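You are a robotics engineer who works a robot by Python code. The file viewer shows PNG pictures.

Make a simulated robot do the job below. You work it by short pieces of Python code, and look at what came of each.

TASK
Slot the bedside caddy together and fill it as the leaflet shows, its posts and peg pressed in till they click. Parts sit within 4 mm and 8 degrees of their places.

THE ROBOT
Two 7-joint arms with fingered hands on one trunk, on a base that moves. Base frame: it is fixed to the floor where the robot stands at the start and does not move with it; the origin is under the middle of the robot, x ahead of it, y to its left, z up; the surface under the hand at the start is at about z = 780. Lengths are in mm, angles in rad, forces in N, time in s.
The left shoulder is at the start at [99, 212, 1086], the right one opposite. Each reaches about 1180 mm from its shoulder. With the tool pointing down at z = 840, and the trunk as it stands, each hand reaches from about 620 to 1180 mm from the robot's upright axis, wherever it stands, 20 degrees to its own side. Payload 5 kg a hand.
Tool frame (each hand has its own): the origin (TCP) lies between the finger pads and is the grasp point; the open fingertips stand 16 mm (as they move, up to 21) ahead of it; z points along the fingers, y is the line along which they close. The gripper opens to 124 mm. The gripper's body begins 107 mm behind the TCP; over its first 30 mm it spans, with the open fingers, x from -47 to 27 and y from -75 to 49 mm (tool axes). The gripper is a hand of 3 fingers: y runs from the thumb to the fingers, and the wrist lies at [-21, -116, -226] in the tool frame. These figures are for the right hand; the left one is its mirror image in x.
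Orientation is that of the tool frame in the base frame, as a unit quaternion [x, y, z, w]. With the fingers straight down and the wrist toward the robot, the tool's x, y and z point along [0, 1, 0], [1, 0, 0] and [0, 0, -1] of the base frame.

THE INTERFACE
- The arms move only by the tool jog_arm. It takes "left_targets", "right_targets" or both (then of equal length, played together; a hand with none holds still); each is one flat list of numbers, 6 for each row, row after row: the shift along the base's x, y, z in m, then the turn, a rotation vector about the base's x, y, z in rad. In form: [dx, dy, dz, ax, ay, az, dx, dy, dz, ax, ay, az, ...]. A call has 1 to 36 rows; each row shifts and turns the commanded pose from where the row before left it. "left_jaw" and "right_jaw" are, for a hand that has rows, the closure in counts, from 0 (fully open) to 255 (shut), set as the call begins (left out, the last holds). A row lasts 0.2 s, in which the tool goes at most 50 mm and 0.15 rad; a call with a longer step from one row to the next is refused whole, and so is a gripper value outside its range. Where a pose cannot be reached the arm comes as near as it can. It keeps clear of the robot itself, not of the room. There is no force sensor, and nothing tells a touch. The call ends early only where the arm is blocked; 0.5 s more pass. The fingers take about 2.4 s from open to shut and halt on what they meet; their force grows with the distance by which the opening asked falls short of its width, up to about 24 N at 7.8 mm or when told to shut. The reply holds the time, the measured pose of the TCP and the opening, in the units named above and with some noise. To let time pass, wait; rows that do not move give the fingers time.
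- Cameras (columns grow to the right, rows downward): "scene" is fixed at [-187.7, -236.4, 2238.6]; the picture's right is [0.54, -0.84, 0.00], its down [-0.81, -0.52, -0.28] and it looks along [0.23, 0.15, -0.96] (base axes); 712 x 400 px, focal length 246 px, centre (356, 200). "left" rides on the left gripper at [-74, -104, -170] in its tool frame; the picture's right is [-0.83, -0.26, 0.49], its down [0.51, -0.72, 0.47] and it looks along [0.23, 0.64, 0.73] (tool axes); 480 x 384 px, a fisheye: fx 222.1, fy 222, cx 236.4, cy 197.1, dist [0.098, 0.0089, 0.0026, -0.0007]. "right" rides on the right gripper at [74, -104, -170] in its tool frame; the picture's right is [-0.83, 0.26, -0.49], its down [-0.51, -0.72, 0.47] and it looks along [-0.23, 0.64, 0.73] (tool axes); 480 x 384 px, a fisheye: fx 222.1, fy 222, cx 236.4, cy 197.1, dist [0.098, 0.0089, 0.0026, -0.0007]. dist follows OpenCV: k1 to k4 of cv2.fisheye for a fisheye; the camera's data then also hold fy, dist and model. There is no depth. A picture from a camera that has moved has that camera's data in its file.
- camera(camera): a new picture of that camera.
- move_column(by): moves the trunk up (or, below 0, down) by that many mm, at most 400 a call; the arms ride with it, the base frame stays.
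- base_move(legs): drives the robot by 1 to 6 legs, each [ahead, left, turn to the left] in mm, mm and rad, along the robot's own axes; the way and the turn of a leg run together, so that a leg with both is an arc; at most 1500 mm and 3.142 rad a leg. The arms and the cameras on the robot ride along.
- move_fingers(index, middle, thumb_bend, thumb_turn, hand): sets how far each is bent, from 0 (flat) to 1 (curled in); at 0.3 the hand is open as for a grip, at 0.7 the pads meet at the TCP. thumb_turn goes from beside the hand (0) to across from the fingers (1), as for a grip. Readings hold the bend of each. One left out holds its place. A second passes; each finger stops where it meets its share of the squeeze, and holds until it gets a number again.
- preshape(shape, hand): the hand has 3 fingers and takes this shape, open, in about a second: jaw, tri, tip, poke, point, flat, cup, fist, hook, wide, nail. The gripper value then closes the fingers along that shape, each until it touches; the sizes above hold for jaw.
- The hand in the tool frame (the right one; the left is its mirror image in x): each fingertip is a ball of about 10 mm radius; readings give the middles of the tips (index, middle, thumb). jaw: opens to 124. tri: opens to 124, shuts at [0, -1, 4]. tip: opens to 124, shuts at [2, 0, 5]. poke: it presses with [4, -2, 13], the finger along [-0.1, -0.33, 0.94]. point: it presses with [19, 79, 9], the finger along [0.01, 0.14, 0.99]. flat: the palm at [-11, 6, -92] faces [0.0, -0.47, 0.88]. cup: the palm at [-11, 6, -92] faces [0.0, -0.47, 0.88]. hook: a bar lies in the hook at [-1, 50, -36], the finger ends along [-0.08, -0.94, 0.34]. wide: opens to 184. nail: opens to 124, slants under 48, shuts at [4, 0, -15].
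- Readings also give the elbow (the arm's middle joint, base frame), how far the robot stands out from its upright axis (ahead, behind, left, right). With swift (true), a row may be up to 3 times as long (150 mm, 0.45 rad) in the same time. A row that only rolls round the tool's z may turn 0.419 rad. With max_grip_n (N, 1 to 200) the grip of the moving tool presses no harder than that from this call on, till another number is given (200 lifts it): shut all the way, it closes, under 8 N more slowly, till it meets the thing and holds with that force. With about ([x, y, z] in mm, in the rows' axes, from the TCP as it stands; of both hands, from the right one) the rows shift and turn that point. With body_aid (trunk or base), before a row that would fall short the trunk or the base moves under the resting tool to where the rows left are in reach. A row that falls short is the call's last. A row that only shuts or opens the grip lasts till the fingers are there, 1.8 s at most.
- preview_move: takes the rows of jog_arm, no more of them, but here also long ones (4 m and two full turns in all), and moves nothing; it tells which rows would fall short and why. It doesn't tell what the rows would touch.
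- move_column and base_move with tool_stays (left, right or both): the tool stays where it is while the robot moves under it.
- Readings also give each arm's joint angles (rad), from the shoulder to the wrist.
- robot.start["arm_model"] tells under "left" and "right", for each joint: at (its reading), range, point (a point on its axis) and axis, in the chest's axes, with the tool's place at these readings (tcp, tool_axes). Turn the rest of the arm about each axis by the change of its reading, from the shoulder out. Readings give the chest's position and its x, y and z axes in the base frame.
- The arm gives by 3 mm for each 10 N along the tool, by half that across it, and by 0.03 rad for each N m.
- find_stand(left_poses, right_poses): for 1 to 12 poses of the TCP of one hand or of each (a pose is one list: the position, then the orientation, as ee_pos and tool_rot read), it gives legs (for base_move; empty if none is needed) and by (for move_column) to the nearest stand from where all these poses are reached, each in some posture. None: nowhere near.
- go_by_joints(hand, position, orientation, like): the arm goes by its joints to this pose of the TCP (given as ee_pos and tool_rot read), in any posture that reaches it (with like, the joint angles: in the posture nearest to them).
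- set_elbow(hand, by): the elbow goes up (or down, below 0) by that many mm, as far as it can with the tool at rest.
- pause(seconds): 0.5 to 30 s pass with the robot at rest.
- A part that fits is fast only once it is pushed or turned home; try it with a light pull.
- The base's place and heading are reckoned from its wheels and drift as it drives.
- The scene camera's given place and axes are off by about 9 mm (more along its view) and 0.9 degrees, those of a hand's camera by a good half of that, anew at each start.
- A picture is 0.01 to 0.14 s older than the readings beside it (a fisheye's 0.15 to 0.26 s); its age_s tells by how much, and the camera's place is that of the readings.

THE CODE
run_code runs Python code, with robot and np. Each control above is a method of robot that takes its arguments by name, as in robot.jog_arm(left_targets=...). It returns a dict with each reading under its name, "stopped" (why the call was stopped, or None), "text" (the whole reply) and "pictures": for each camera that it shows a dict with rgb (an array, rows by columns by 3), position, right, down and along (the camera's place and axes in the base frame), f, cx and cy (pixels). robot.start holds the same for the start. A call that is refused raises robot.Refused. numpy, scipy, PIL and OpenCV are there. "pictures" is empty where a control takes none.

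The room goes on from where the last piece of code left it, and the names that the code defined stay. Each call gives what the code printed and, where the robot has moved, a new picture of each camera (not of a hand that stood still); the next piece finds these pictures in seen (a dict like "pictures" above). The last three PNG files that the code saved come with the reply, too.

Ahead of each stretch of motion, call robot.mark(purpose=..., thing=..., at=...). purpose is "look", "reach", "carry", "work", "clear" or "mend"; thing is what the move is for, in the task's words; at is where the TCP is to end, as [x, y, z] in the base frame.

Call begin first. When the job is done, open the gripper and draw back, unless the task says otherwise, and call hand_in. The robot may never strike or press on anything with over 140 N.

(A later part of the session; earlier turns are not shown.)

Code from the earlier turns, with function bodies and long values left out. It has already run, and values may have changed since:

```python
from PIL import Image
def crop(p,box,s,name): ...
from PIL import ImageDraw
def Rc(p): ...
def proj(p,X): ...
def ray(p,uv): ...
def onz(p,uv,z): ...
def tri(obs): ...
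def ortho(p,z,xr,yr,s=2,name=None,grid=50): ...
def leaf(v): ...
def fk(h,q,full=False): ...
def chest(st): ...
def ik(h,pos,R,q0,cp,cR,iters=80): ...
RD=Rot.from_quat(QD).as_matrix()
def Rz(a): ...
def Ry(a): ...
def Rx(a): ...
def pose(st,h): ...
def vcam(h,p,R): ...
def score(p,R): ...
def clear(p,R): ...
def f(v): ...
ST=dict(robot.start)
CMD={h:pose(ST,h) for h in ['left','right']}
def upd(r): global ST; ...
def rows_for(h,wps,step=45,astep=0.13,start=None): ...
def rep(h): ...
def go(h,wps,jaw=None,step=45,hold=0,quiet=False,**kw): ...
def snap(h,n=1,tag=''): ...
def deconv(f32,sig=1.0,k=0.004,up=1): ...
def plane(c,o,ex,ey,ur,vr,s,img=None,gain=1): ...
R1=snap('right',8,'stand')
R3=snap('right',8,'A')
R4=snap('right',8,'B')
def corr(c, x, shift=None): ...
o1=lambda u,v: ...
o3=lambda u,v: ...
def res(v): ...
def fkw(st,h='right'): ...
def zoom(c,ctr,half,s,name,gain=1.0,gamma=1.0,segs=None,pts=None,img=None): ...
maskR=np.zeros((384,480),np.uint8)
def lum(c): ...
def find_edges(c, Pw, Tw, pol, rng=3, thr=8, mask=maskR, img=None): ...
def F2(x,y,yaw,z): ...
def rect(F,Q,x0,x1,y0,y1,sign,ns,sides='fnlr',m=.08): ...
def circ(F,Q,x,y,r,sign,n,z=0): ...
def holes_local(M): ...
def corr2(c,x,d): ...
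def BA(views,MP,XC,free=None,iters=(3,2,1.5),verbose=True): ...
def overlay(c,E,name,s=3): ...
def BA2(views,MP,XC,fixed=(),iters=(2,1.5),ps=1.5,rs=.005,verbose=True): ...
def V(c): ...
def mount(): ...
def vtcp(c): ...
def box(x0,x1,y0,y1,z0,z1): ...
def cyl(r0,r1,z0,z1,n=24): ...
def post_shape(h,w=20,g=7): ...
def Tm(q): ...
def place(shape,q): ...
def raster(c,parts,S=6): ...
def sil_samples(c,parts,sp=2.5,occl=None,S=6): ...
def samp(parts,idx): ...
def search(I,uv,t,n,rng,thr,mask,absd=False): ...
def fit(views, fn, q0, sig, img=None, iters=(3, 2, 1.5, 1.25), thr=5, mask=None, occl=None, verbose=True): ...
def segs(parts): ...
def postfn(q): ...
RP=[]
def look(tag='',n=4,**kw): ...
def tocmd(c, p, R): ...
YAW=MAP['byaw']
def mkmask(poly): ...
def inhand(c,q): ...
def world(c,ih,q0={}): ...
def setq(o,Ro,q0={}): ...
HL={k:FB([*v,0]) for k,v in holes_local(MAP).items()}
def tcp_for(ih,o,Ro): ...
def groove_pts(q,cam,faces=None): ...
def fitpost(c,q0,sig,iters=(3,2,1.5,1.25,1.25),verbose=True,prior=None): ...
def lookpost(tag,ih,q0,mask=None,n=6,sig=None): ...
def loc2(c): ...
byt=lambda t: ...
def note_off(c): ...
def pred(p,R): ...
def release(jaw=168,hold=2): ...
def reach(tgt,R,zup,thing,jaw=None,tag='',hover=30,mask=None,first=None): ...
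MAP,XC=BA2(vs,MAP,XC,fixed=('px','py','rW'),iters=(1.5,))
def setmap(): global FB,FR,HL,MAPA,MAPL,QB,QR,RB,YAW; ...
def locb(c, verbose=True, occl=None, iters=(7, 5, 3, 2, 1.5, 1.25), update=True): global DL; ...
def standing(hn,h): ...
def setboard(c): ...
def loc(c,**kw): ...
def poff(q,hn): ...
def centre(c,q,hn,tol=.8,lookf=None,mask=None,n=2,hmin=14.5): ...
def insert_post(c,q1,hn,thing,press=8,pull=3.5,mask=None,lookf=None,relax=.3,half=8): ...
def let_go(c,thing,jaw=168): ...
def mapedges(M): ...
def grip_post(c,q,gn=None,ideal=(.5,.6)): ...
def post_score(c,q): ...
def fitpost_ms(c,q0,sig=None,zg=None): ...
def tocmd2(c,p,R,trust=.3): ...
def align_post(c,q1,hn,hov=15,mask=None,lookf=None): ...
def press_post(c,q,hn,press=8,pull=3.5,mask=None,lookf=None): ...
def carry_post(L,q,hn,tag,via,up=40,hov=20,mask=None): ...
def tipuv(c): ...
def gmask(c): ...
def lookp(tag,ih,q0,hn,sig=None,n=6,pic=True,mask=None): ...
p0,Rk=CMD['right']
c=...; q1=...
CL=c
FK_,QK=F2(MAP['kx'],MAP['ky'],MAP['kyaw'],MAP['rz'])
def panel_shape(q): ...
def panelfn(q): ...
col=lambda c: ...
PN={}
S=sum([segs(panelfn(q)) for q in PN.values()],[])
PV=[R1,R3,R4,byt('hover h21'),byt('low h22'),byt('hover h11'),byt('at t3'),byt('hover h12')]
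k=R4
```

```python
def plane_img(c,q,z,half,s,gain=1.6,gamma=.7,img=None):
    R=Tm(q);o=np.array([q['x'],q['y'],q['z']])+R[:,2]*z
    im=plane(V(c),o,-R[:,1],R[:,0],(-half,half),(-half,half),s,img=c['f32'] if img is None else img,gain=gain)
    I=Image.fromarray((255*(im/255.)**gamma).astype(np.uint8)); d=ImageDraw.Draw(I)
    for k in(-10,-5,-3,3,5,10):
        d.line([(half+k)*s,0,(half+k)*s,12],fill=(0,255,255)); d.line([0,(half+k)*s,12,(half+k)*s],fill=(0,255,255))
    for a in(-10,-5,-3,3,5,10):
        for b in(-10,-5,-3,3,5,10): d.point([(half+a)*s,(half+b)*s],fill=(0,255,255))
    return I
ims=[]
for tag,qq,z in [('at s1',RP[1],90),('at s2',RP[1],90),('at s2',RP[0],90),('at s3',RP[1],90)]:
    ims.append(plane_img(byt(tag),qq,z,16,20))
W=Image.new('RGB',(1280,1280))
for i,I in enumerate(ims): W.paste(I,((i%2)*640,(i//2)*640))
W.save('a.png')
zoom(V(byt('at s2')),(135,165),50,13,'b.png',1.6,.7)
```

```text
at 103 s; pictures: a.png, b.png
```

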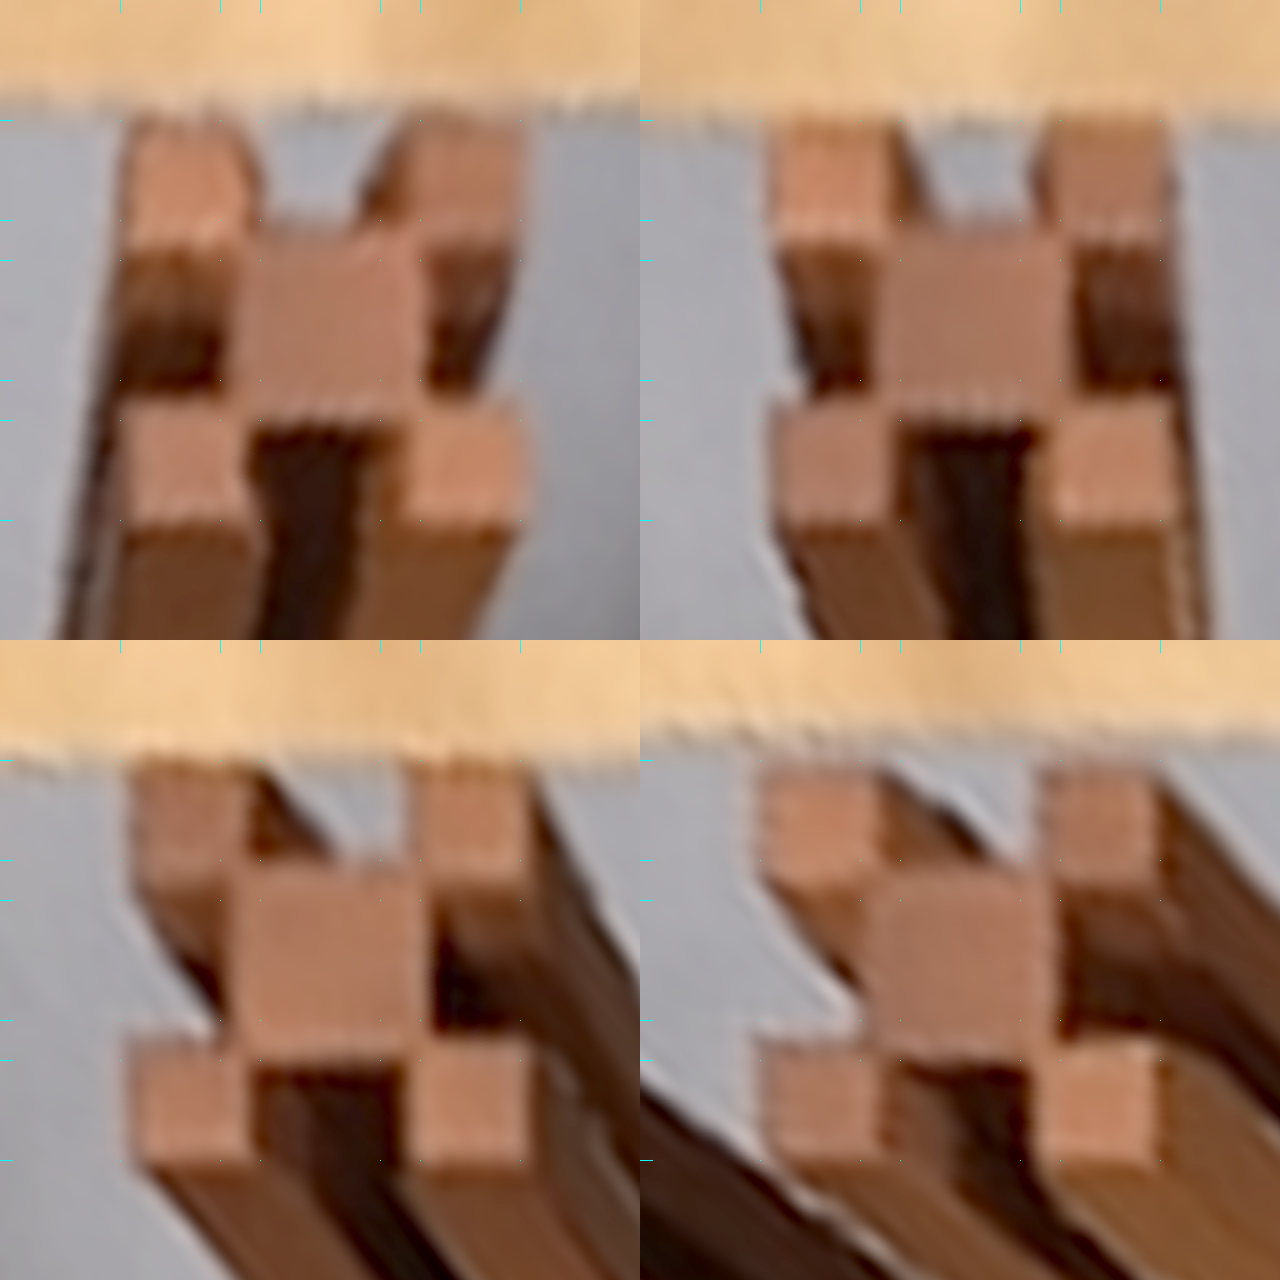

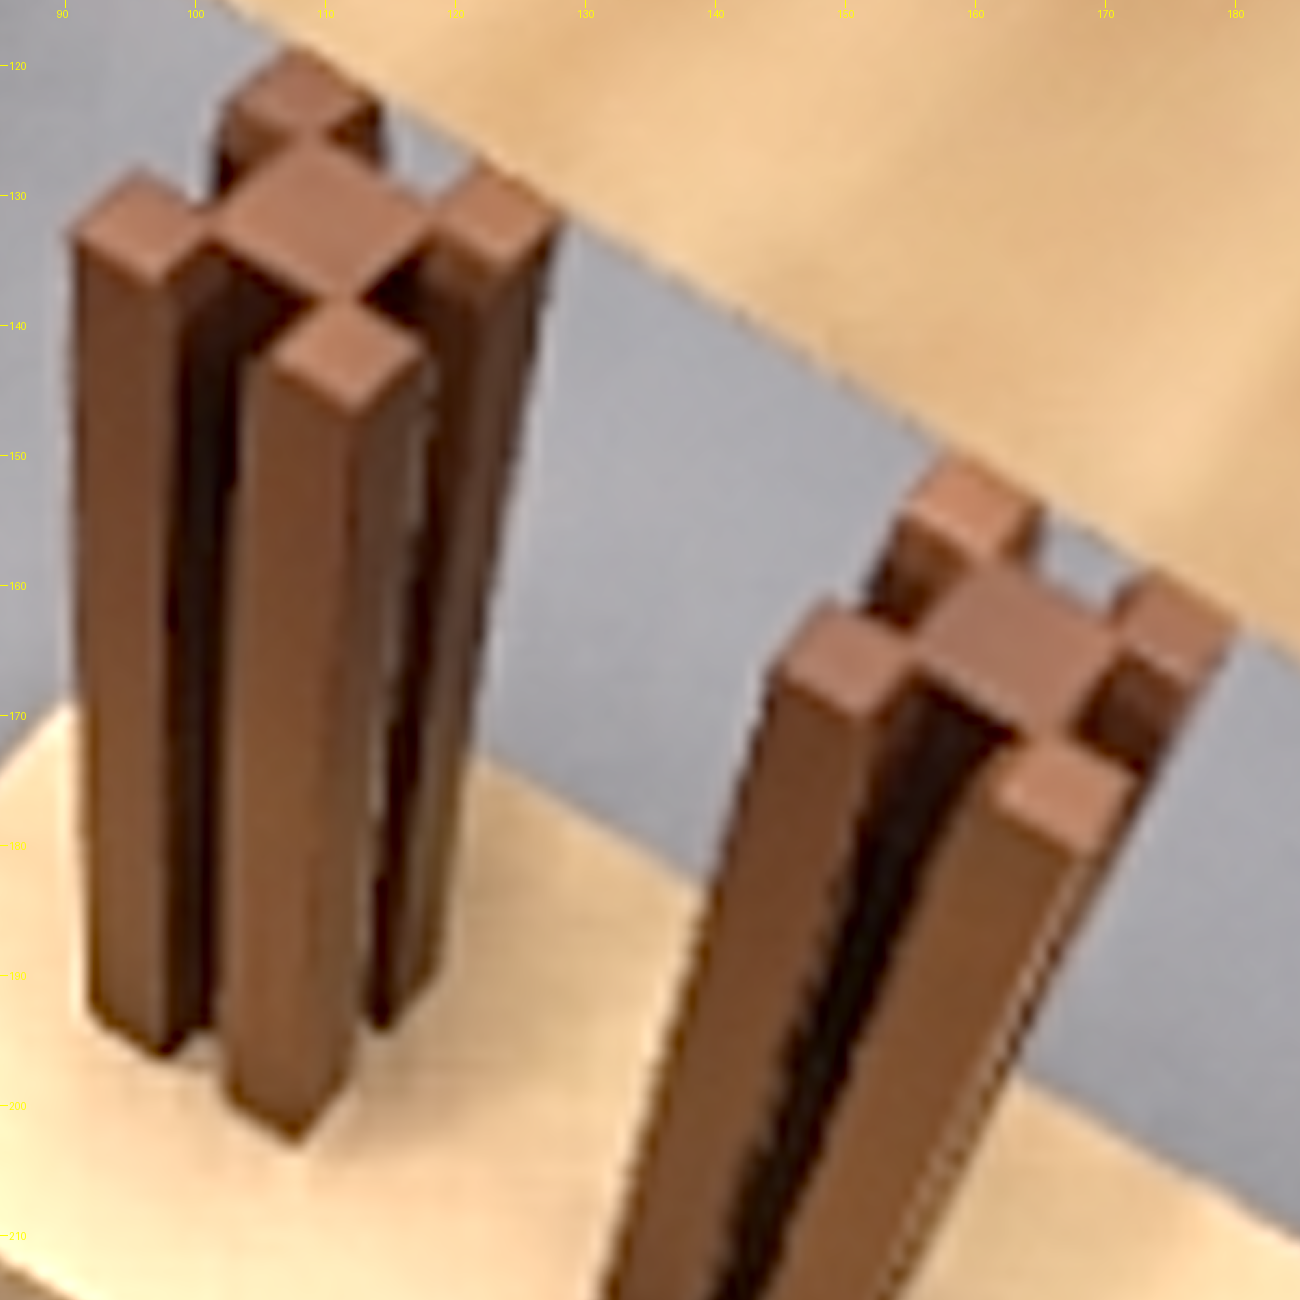

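```python
def toolcam():
    cc=dict(R4); t,M=mount(); cc['position']=t; cc['right'],cc['down'],cc['along']=M; return cc
TC=toolcam(); ims=[]
for tag in('low h21','at s2'):
    k=byt(tag); cc=dict(TC,f32=k['f32']); s=4
    im=plane(cc,np.array([3.,0,0]),np.array([0,1.,0]),np.array([0,0,-1.]),(-90,100),(-30,130),s,gain=1.4)
    I=Image.fromarray((255*(im/255.)**.7).astype(np.uint8)); d=ImageDraw.Draw(I)
    for y in range(-80,100,20):
        d.text(((y+90)*s,0),str(y),fill=(255,255,0))
        for z in range(-20,130,20): d.ellipse([(y+90)*s-1,(130-z)*s-1,(y+90)*s+1,(130-z)*s+1],fill=(0,255,255)); d.text((0,(130-z)*s),str(-z),fill=(255,255,0))
    ims.append(I)
W=Image.new('RGB',(1520,640)); W.paste(ims[0],(0,0));W.paste(ims[1],(760,0)); W.save('a.png')
def post_shape(h,w=20,g=7):
    a=w/2;b=g/2; out=[]
    for sx in(-1,1):
        for sy in(-1,1):
            out.append(box(*sorted((sx*a,sx*b)),*sorted((sy*a,sy*b)),0,h-5))
            v,e=box(*sorted((sx*a,sx*b)),*sorted((sy*a,sy*b)),h-5,h); v=v.copy(); t=v[4:,:2]; t[np.abs(t)<b+.01]*=4/b; out.append((v,e))
    return out+[box(-4.9,4.9,-4.9,4.9,0,h)]
```

```text
at 103 s; pictures: a.png
```

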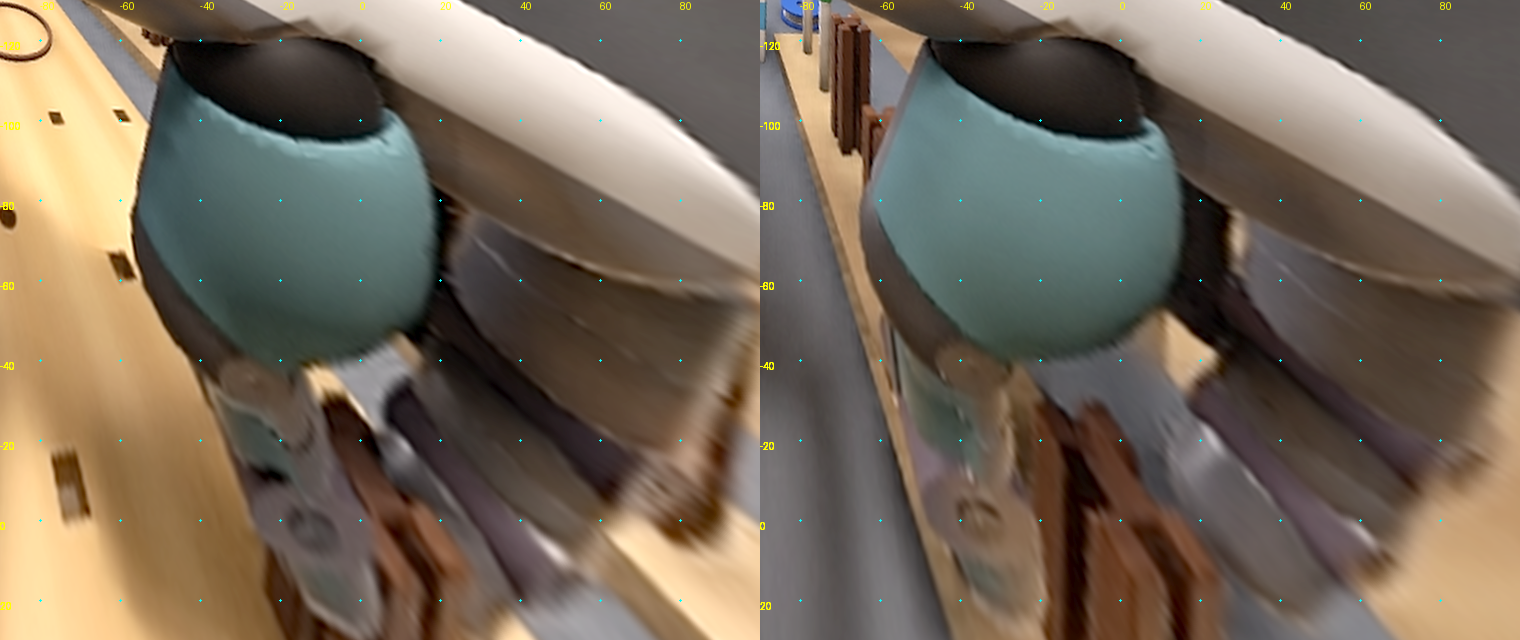

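```python
SL={n:FK_([-309+48*i+.3,50,0]) for i,n in enumerate(['d1','t1','o1','d2','o2','t2','d3'])}; print(SL)
let_go(CL,'tall post')
p0,Rk=CMD['right']
tgt=np.array([PN['t1']['x']+.5,PN['t1']['y']+4,873.]); RK=Rz(MAP['kyaw'])@RD
go('right',[(p0+[0,0,22],None,20),(p0+[-8,25,55],RK)],quiet=True)
robot.mark(purpose='reach',thing='teal back panel',at=list(map(float,tgt)))
upd(robot.preshape(shape='jaw',hand='right')); print(ST['right_opening'],ST['right_fingertips'])
pc,Rc_=pred(tgt,RK)
go('right',[(pc+[8,-12,52],Rc_,18),(pc+[0,0,32],Rc_,12)],jaw=205,hold=2)
c=snap('right',6,'hover t1'); c['cmd']=CMD['right']; c['mask']=maskR; loc(c); print(ST['right_fingertips'])
zoom(V(c),(235,250),60,9,'a.png',1.2,.8,segs=segs(panelfn(PN['t1'])))
```

```text
{'d1': array([400.41, 519.06, 809.16]), 't1': array([448.39, 520.42, 809.16]), 'o1': array([496.37, 521.77, 809.16]), 'd2': array([544.36, 523.13, 809.16]), 'o2': array([592.34, 524.48, 809.16]), 't2': array([640.32, 525.83, 809.16]), 'd3': array([688.3 , 527.19, 809.16])}
118.2 [[8.6, 69.0, 3.9], [-16.3, 62.2, 4.7], [-0.8, -71.4, 2.0]]
right t 109.4 pos [447.7 525.7 904.3] err [-0.21  1.89 -0.68] rot err(deg) [-0.01  0.03  0.24] open 25.2 q [ 2.    0.29 -1.26  1.94  0.81 -1.81  1.39]
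loc board 99/116 rest 97/113 TCP [448.62 524.59 903.4 ] rot [-0.09 -0.15  1.65] | -cmd [ 0.71  0.78 -1.58] | board moved [-1.3   0.94] 0.22 sd [0.12 0.29]
[[7.8, 20.9, 5.2], [-16.0, 22.1, 4.7], [0.5, -22.9, 3.4]]
at 109 s; pictures: scene, right, a.png
```

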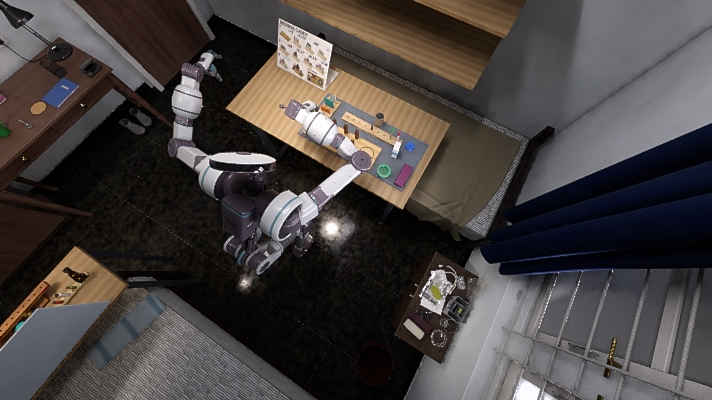

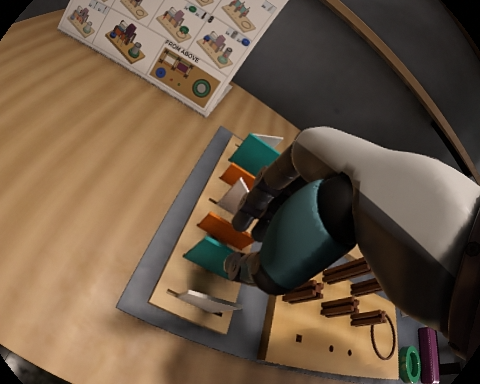

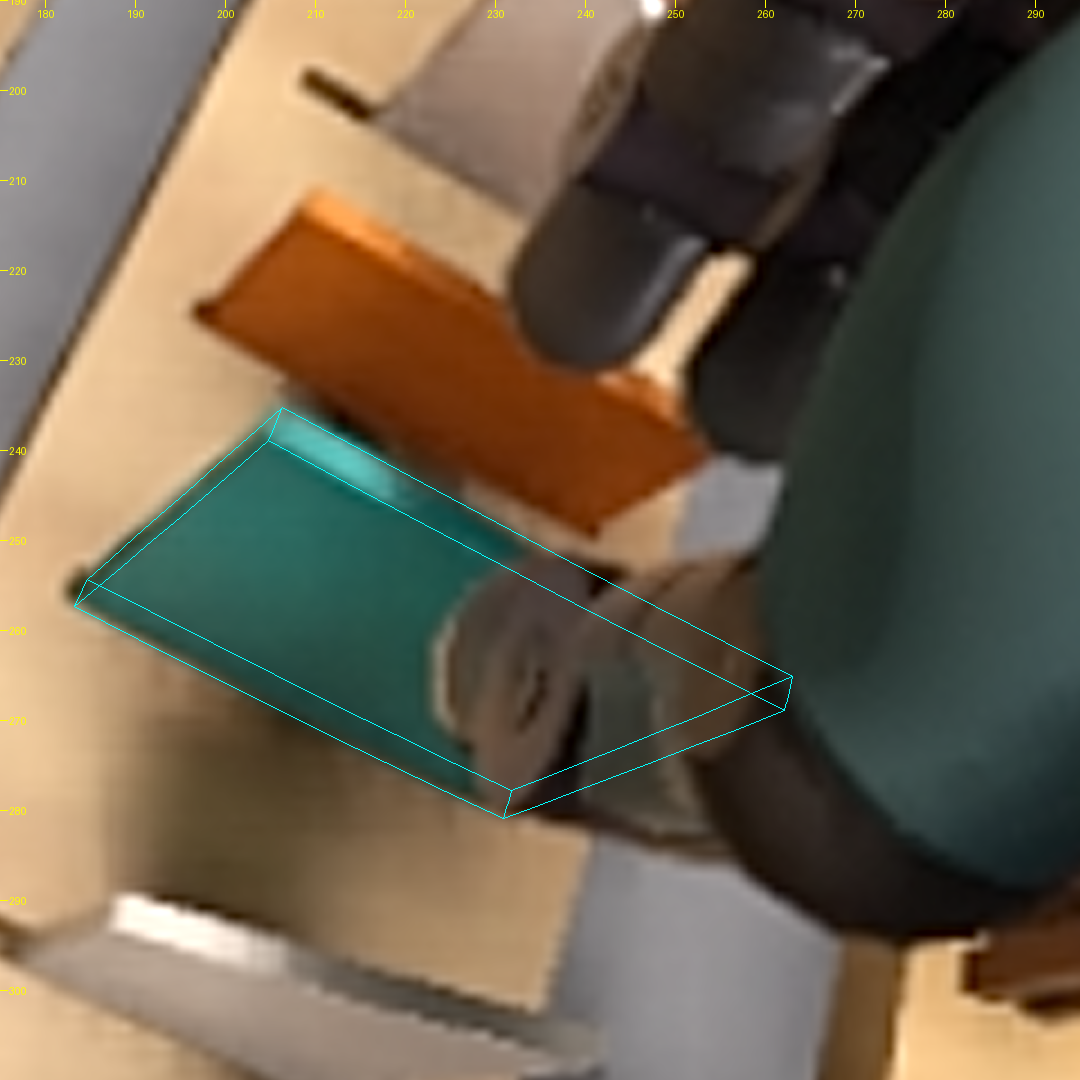

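```python
p0,Rk=CMD['right']
go('right',[(p0+[0,-.5,-30],Rk,12)],hold=1,quiet=True)
go('right',[],jaw=255,hold=3,max_grip_n=8); print(ST['right_fingertips'])
c=snap('right',6,'grip t1'); c['cmd']=CMD['right']; c['mask']=maskR; loc(c)
zoom(V(c),(235,250),60,9,'a.png',1.2,.8,segs=segs(panelfn(PN['t1'])))
```

```text
right t 112.2 pos [446.3 522.9 875.4] err [-1.61 -0.41  0.42] rot err(deg) [-0.01  0.03  0.24] open 1.7 q [ 1.96  0.3  -1.28  1.95  0.76 -1.79  1.39]
[[7.7, 7.6, 5.4], [-15.5, 8.6, 5.1], [0.1, -11.6, 3.5]]
loc board 95/107 rest 91/102 TCP [448.39 523.08 874.4 ] rot [-0.04 -0.1   1.66] | -cmd [ 0.48 -0.23 -0.59] | board moved [-1.4   0.41] 0.21 sd [0.14 0.3 ]
at 112 s; pictures: scene, right, a.png
```

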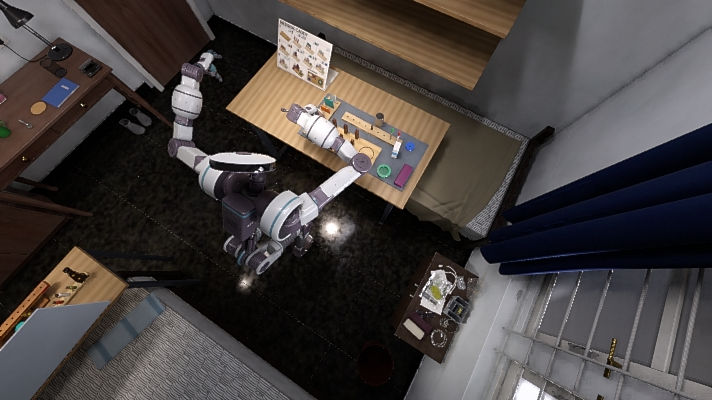

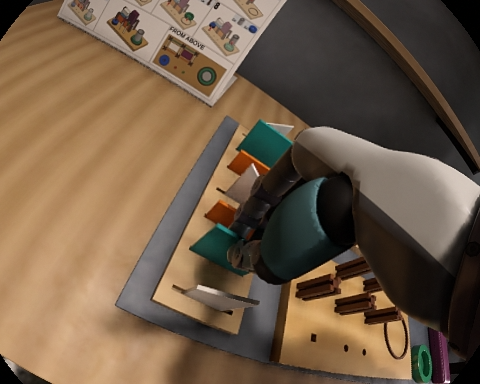

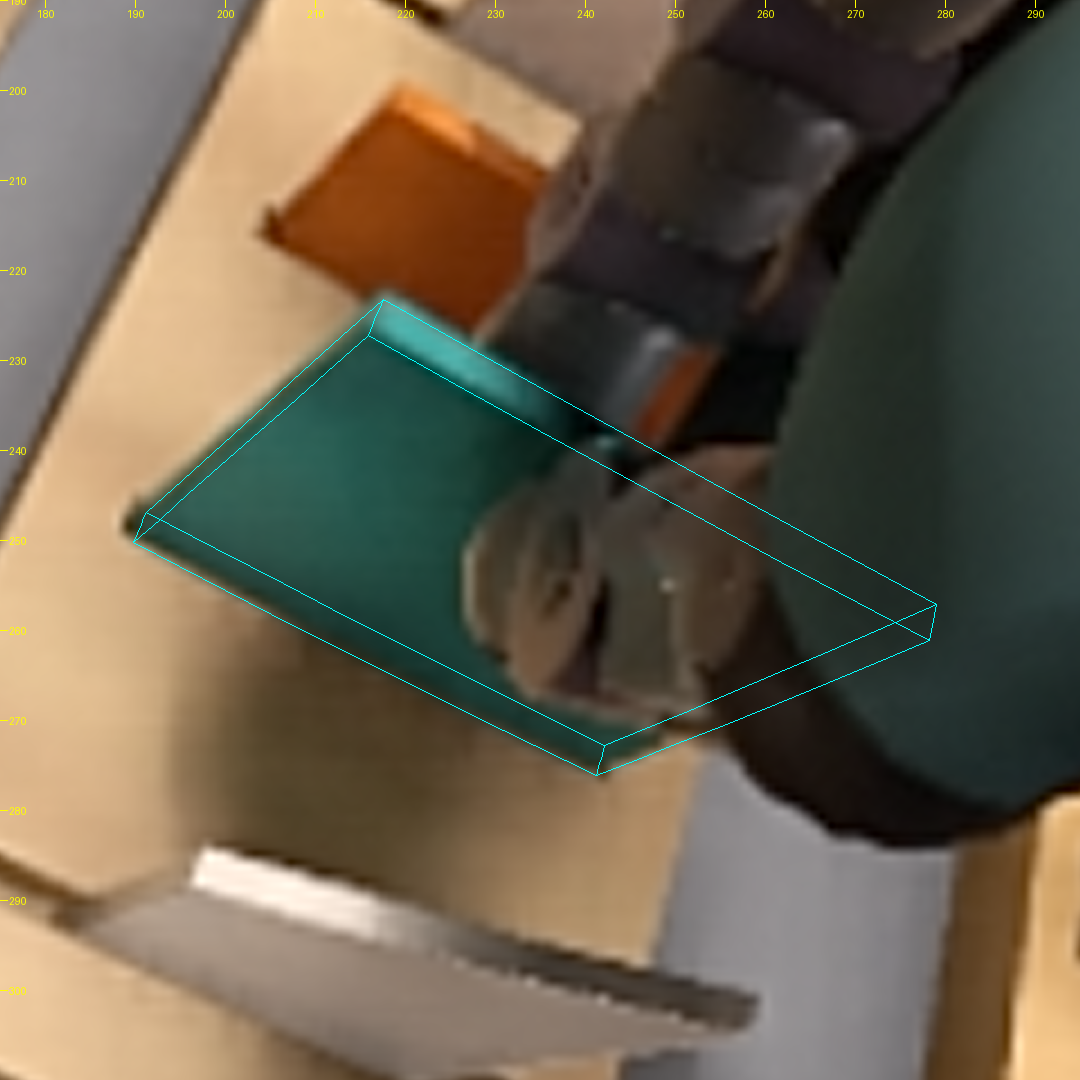

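```python
cg=c
mid=(HL['h11']+HL['h12'])/2; tT=mid+[-.2,3,90+12+80]
robot.mark(purpose='carry',thing='teal back panel',at=list(map(float,mid+[0,3,80])))
p0,Rk=CMD['right']; pc,Rc_=pred(tT,Rz(YAW)@RD)
w=[(p0+[0,0,20],None,10),(p0+[0,0,50],None,30),(p0+[20,-30,115],None),(pc+[-30,65,10],Rc_),(pc+[0,0,8],Rc_,35),(pc,Rc_,8)]
print(robot.preview_move(right_targets=[float(x) for x in rows_for('right',w)[0].ravel()])['text'])
go('right',w,hold=2)
c=snap('right',6,'hover T1'); c['cmd']=CMD['right']; c['mask']=maskR; loc(c,update=True); print(ST['right_fingertips'])
q=dict(PN['t1'],x=448.2,t=4,w=70.5,z=880-85,hl=85,ay=0); IHT=inhand(cg,q); q=world(c,IHT,q)
zoom(V(c),(220,255),55,11,'a.png',1.2,.8,segs=segs(panelfn(q)));zoom(V(c),(220,255),55,11,'b.png',1.3,.7)
```

```text
every row is in reach
right fingertips at the last pose, as now bent (base frame): [[530.0, 366.0, 991.0], [532.0, 342.0, 991.0], [510.0, 357.0, 993.0]]
right t 115.1 pos [522.9 358.7 996. ] err [-0.6   1.16  0.58] rot err(deg) [-0.12 -0.06 -0.14] open 1.3 q [ 2.16  0.6  -1.22  1.9   1.03 -1.64  1.12]
loc board 92/102 rest 197/232 TCP [525.57 358.94 995.12] rot [-0.19 -0.03  3.06] | -cmd [ 2.07  1.4  -0.31] | board moved [-0.67  0.1 ] 0.23 sd [0.12 0.09]
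[[8.8, 8.3, 4.2], [-14.8, 8.2, 5.7], [0.1, -11.6, 3.5]]
at 115 s; pictures: scene, right, a.png, b.png
```

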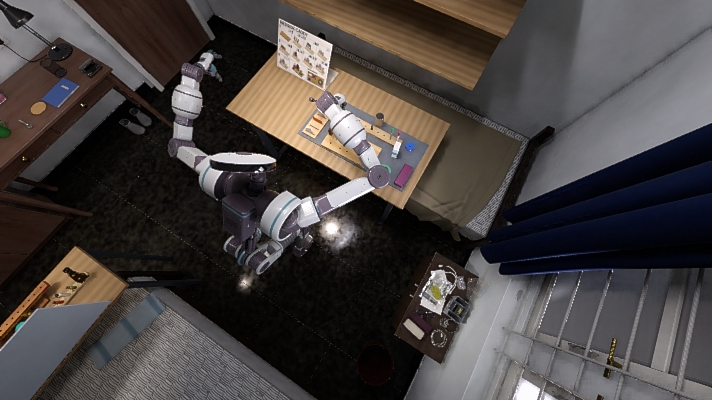

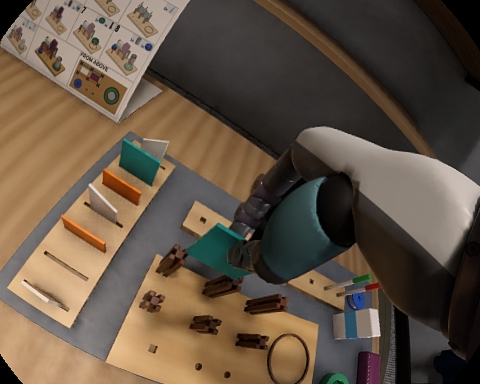

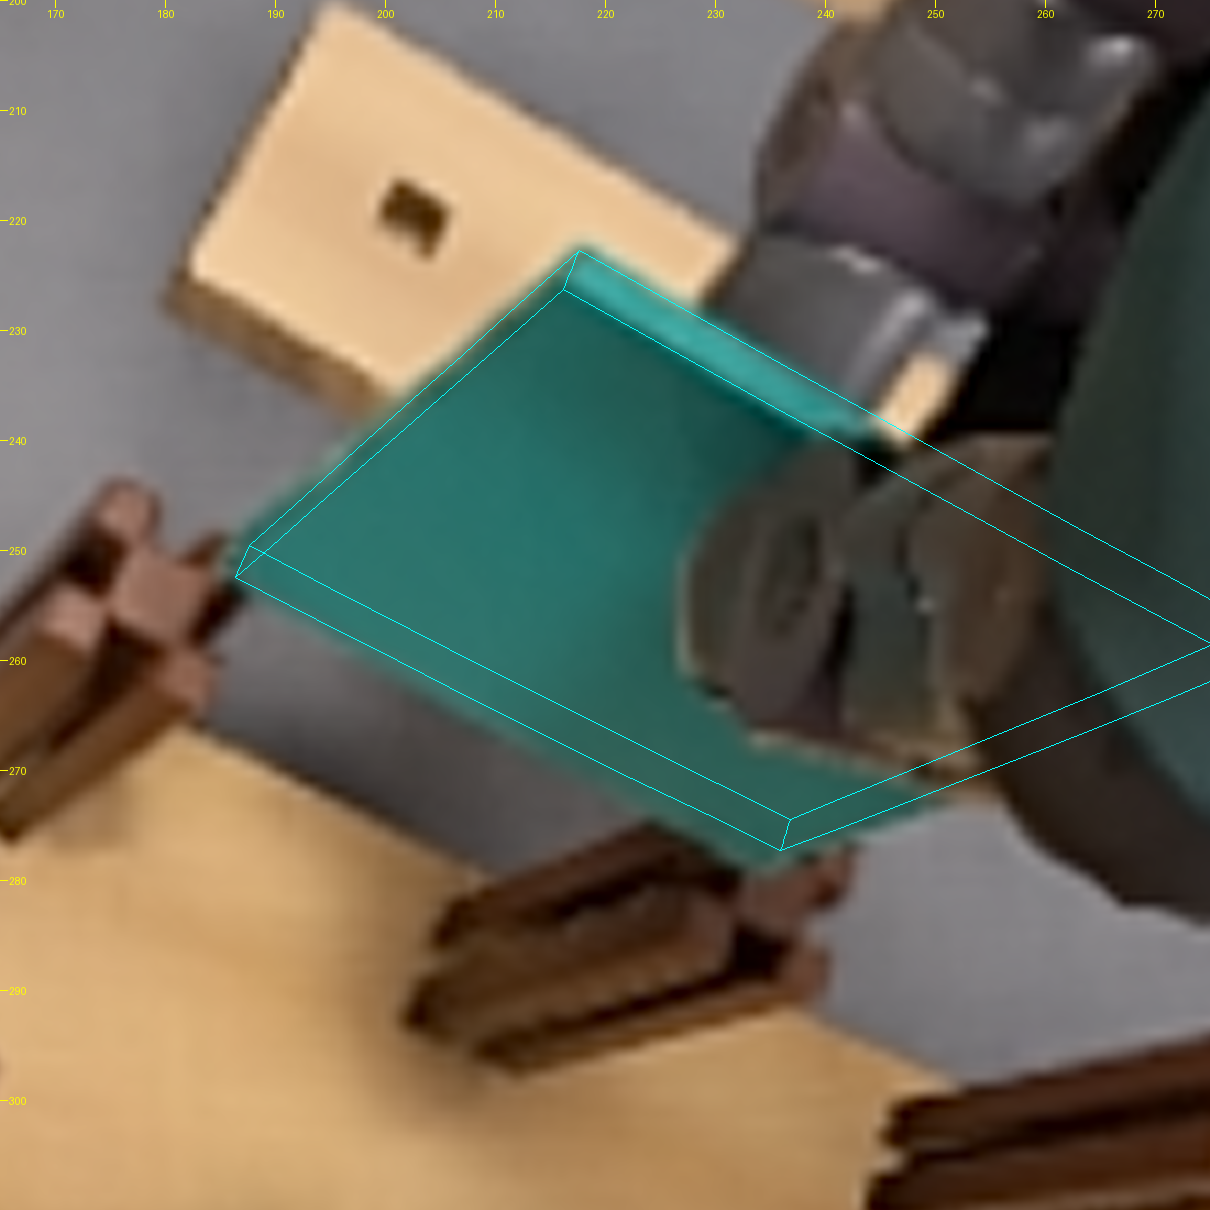

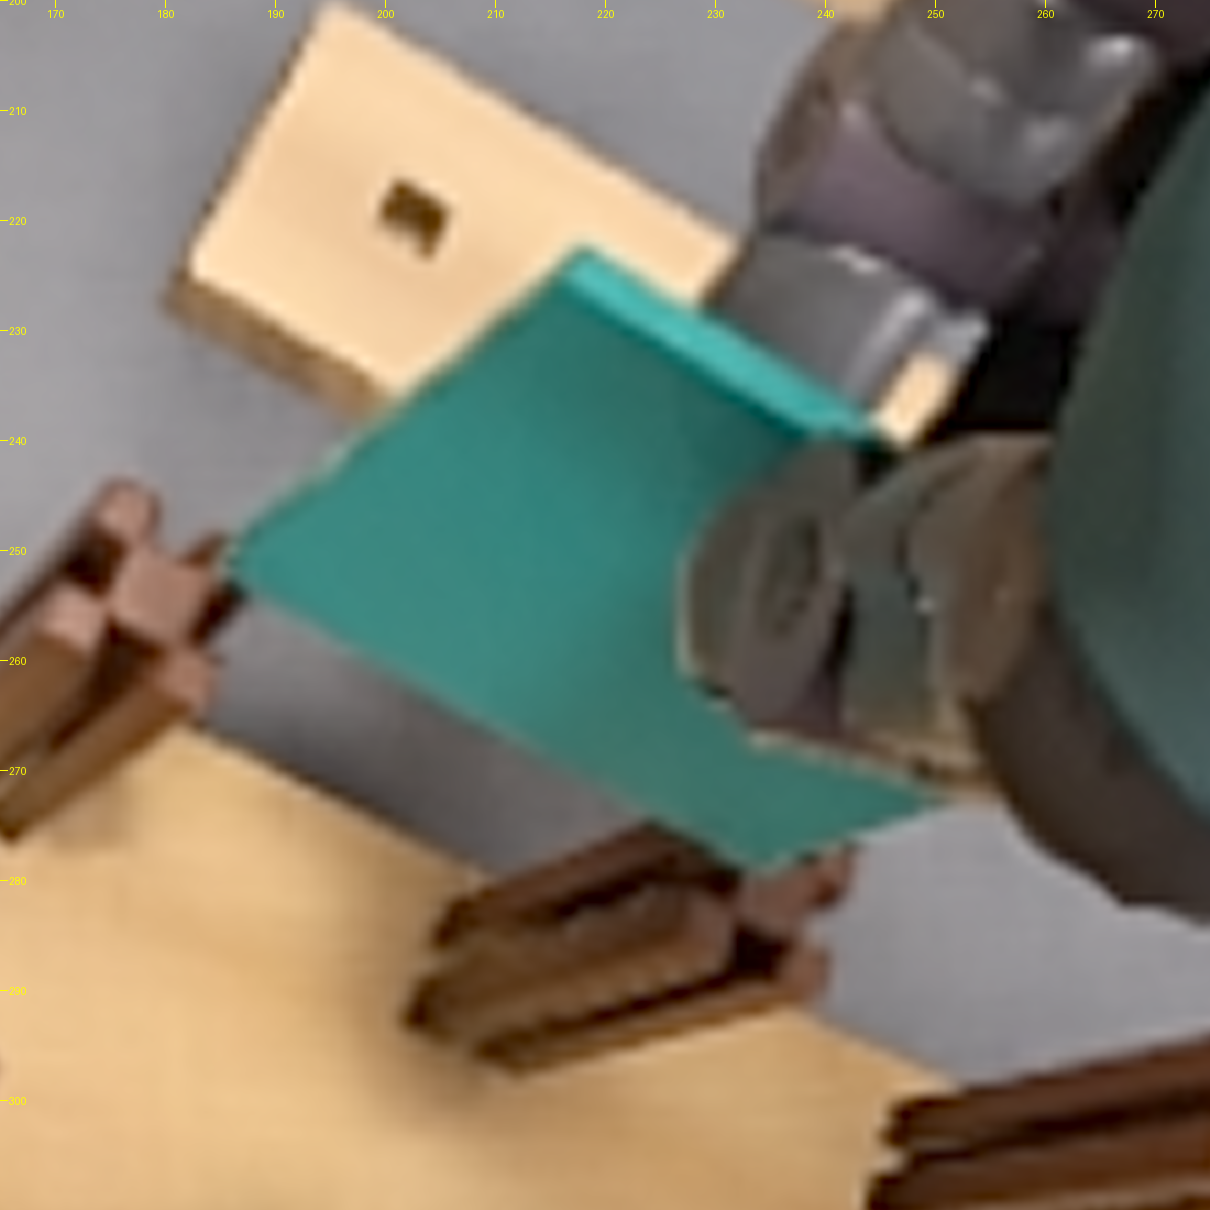

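```python
mJ=mkmask([[480,180],[420,152],[340,123],[305,124],[285,143],[236,205],[228,222],[226,229],[236,230],[262,238],[262,236],[238,237],[228,244],[224,255],[226,264],[233,269],[251,272],[256,282],[275,292],[300,290],[330,275],[356,270],[385,305],[440,340],[440,384],[480,384]])
c['mask']=mJ
red=lambda c:np.sqrt(np.maximum(c['f32'][...,0],0)/255)*255
for H in(84,86,88,90):
    qq=dict(q,hl=H,z=q['z']-(H-85)); fit([c],panelfn,qq,dict(x=2,y=2,z=.3,yaw=.05,ax=.05,ay=.08),img=red,thr=4)
qq=fit([c],panelfn,dict(q,hl=87,z=q['z']-2),dict(x=2,y=2,z=4,hl=4,yaw=.05,ax=.05,ay=.08),img=red,thr=4); print(qq['z']+qq['hl'],q['z']+85)
cg['mask']=mJ
fit([cg],panelfn,dict(PN['t1'],x=448.2,t=4,w=70.5),dict(x=2,y=2,hl=4,yaw=.05,ay=.08),img=red,thr=4)
PS={}
for hn in('h11','h12','h13','h21','h22','h23'):
    print(hn,HL[hn][:2],end=' '); PS[hn]=fit([c],postfn,standing(hn,90 if hn[1]=='1' else 60),dict(x=.5,y=.5,yaw=.1,ax=.01,ay=.01),occl=panelfn(qq))
zoom(V(c),(220,255),55,11,'a.png',1.2,.8,segs=segs(panelfn(qq))+[s for hn in('h11','h12') for s in segs(postfn(PS[hn])) if min(s[0][2],s[1][2])>903])
```

```text
x=524.10(0.18) y=356.97(0.18) z=916.76(0.29) yaw=1.33(0.25) ax=0.82(0.16) ay=0.41(0.18) | n [78] med [0.34]
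x=524.98(0.17) y=356.49(0.18) z=914.80(0.29) yaw=0.81(0.24) ax=0.49(0.16) ay=-0.33(0.17) | n [80] med [0.31]
x=525.78(0.17) y=356.16(0.18) z=912.80(0.29) yaw=0.24(0.24) ax=0.29(0.15) ay=-1.00(0.16) | n [81] med [0.3]
x=526.54(0.16) y=355.87(0.17) z=910.83(0.29) yaw=-0.32(0.22) ax=0.10(0.14) ay=-1.63(0.15) | n [84] med [0.25]
x=524.32(0.62) y=357.02(0.35) z=916.04(1.52) hl=92.65(2.61) yaw=1.67(0.30) ax=-0.24(0.33) ay=-2.55(0.79) | n [85] med [0.23]
1008.687456346485 1000.7292310824993
x=447.15(0.08) y=521.01(0.14) hl=74.63(1.13) yaw=1.37(0.17) ay=-2.08(0.49) | n [72] med [0.14]
h11 [519.82 396.07] x=519.87(0.21) y=396.15(0.10) yaw=2.65(0.51) ax=0.30(0.12) ay=0.66(0.21) | n [117] med [0.13]
h12 [524.84 314.22] x=524.93(0.16) y=314.29(0.18) yaw=2.93(0.84) ax=0.31(0.18) ay=0.26(0.18) | n [93] med [0.07]
h13 [529.87 232.38] x=529.99(0.16) y=232.46(0.23) yaw=3.53(0.64) ax=0.25(0.25) ay=0.35(0.16) | n [101] med [0.12]
h21 [461.93 392.51] x=461.82(0.15) y=392.68(0.13) yaw=3.81(0.42) ax=0.30(0.18) ay=0.78(0.20) | n [131] med [0.15]
h22 [466.95 310.67] x=467.10(0.12) y=310.71(0.20) yaw=-0.75(0.49) ax=0.36(0.26) ay=0.26(0.17) | n [105] med [0.12]
h23 [471.97 228.82] x=472.09(0.10) y=228.83(0.24) yaw=8.62(0.39) ax=0.39(0.32) ay=0.01(0.16) | n [139] med [0.13]
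at 115 s; pictures: a.png
```

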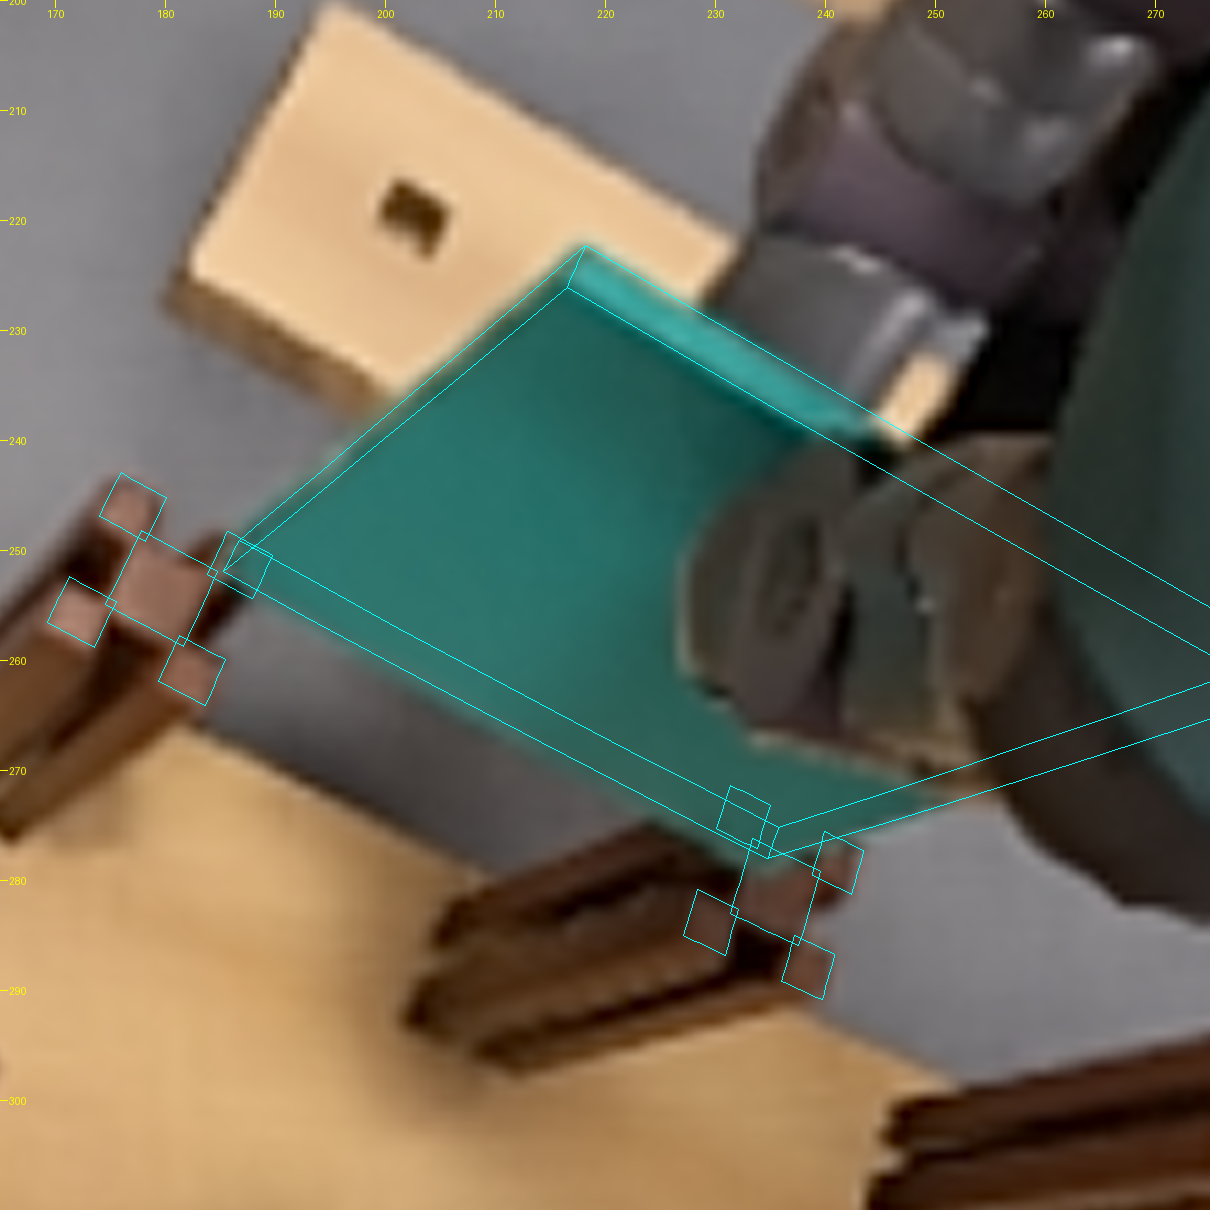

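```python
def chan(c,w,off=0,g=1):
    a=(c['f32']@np.array(w,np.float32))*g+off; return np.repeat(a[...,None],3,2).astype(np.float32)
A_=zoom(V(c),(215,252),38,10,None,1,1,img=chan(c,[.299,.587,.114],-30,2.2)); B_=zoom(V(c),(215,252),38,10,None,1,1,img=chan(c,[1,-1,0],128,1.5))
W=Image.new('RGB',(1520,760)); W.paste(A_,(0,0));W.paste(B_,(760,0)); W.save('a.png')
cr=lambda c:c['f32'][...,0]-c['f32'][...,1]
for H in(84,88): fit([c],panelfn,dict(q,hl=H,z=q['z']-(H-85)),dict(x=2,y=2,z=.3,yaw=.05,ax=.05,ay=.08,w=2,t=1),img=cr,thr=4)
k=byt('hover h11'); fit([k],panelfn,dict(PN['t1'],x=448.2,t=4,w=70.5),dict(x=2,y=2,hl=4,w=2,t=1),img=cr,thr=4)
ks=[R3,byt('hover h21'),byt('low h22'),byt('hover h11'),byt('low h11'),byt('hover h12')]
fit(ks,panelfn,dict(PN['t1'],x=448.2,t=4,w=70.5),dict(x=2,y=2,hl=4,w=2,t=1,ay=.03),img=cr,thr=4)
```

```text
x=523.06(0.36) y=357.38(0.17) z=916.70(0.30) yaw=0.80(0.23) ax=1.05(0.20) ay=0.95(0.45) w=70.52(0.46) t=4.35(0.65) | n [85] med [0.07]
x=524.52(0.35) y=356.43(0.17) z=912.72(0.30) yaw=0.62(0.23) ax=0.70(0.18) ay=0.07(0.42) w=71.47(0.45) t=3.99(0.63) | n [89] med [0.09]
x=446.84(0.11) y=519.57(0.14) hl=73.81(0.66) w=70.21(0.18) t=3.50(0.18) | n [92] med [0.07]
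x=447.14(0.04) y=520.01(0.05) hl=70.93(0.14) w=70.31(0.11) t=4.04(0.07) ay=0.39(0.06) | n [108, 117, 75, 90, 78, 57] med [0.15, 0.08, 0.07, 0.14, 0.1, 0.15]
at 115 s; pictures: a.png
```

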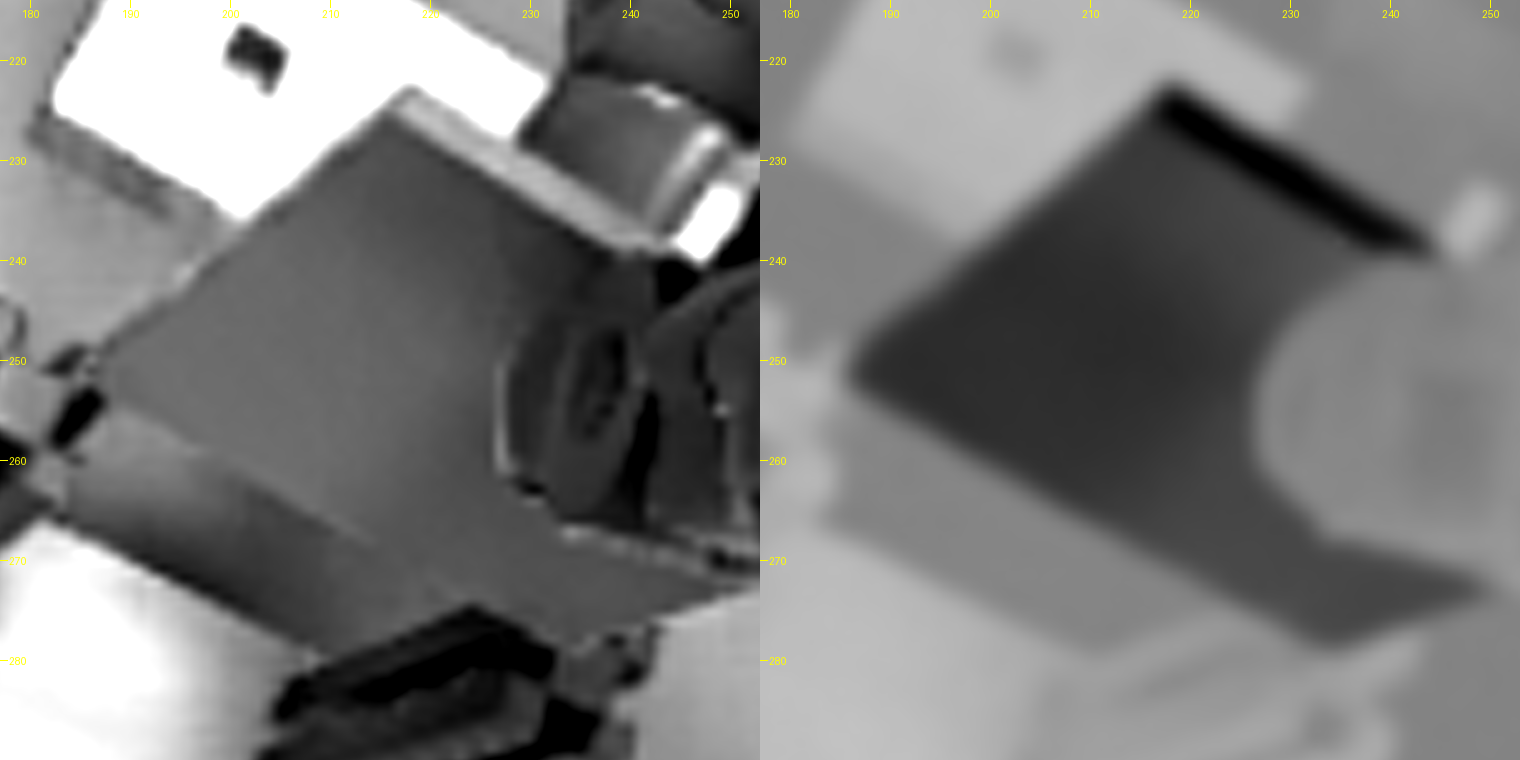

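```python
qr=fit([cg],panelfn,dict(PN['t1'],x=447.2,t=4,w=70.3,hl=70.9),dict(x=2,y=2,yaw=.05,ay=.08),img=cr,thr=4)
topw=np.array([qr['x'],qr['y'],qr['z']])+Tm(qr)[:,2]*70.9; ihtop=inhand(cg,dict(qr,x=topw[0],y=topw[1],z=topw[2])); print(ihtop[0])
def panelfn_top(q): return place(panel_shape(dict(q,z0=-q['H'],hl=0)),q)
qt=fit([c],panelfn_top,world(c,ihtop,dict(t=4,w=70.3,H=85)),dict(x=1,y=2,z=.3,H=4,yaw=.05,ax=.05,ay=.08),img=cr,thr=4); print(inhand(c,qt)[0])
```

```text
x=447.28(0.07) y=520.40(0.08) yaw=1.24(0.17) ay=0.62(0.15) | n [71] med [0.1]
[-2.67 -0.41 -5.66]
x=524.55(0.23) y=356.01(0.12) z=1000.81(0.29) H=82.89(1.36) yaw=0.82(0.27) ax=1.20(0.26) ay=1.52(0.47) | n [86] med [0.06]
[-2.89 -1.18 -5.68]
at 115 s; pictures: none, as the robot has not moved
```

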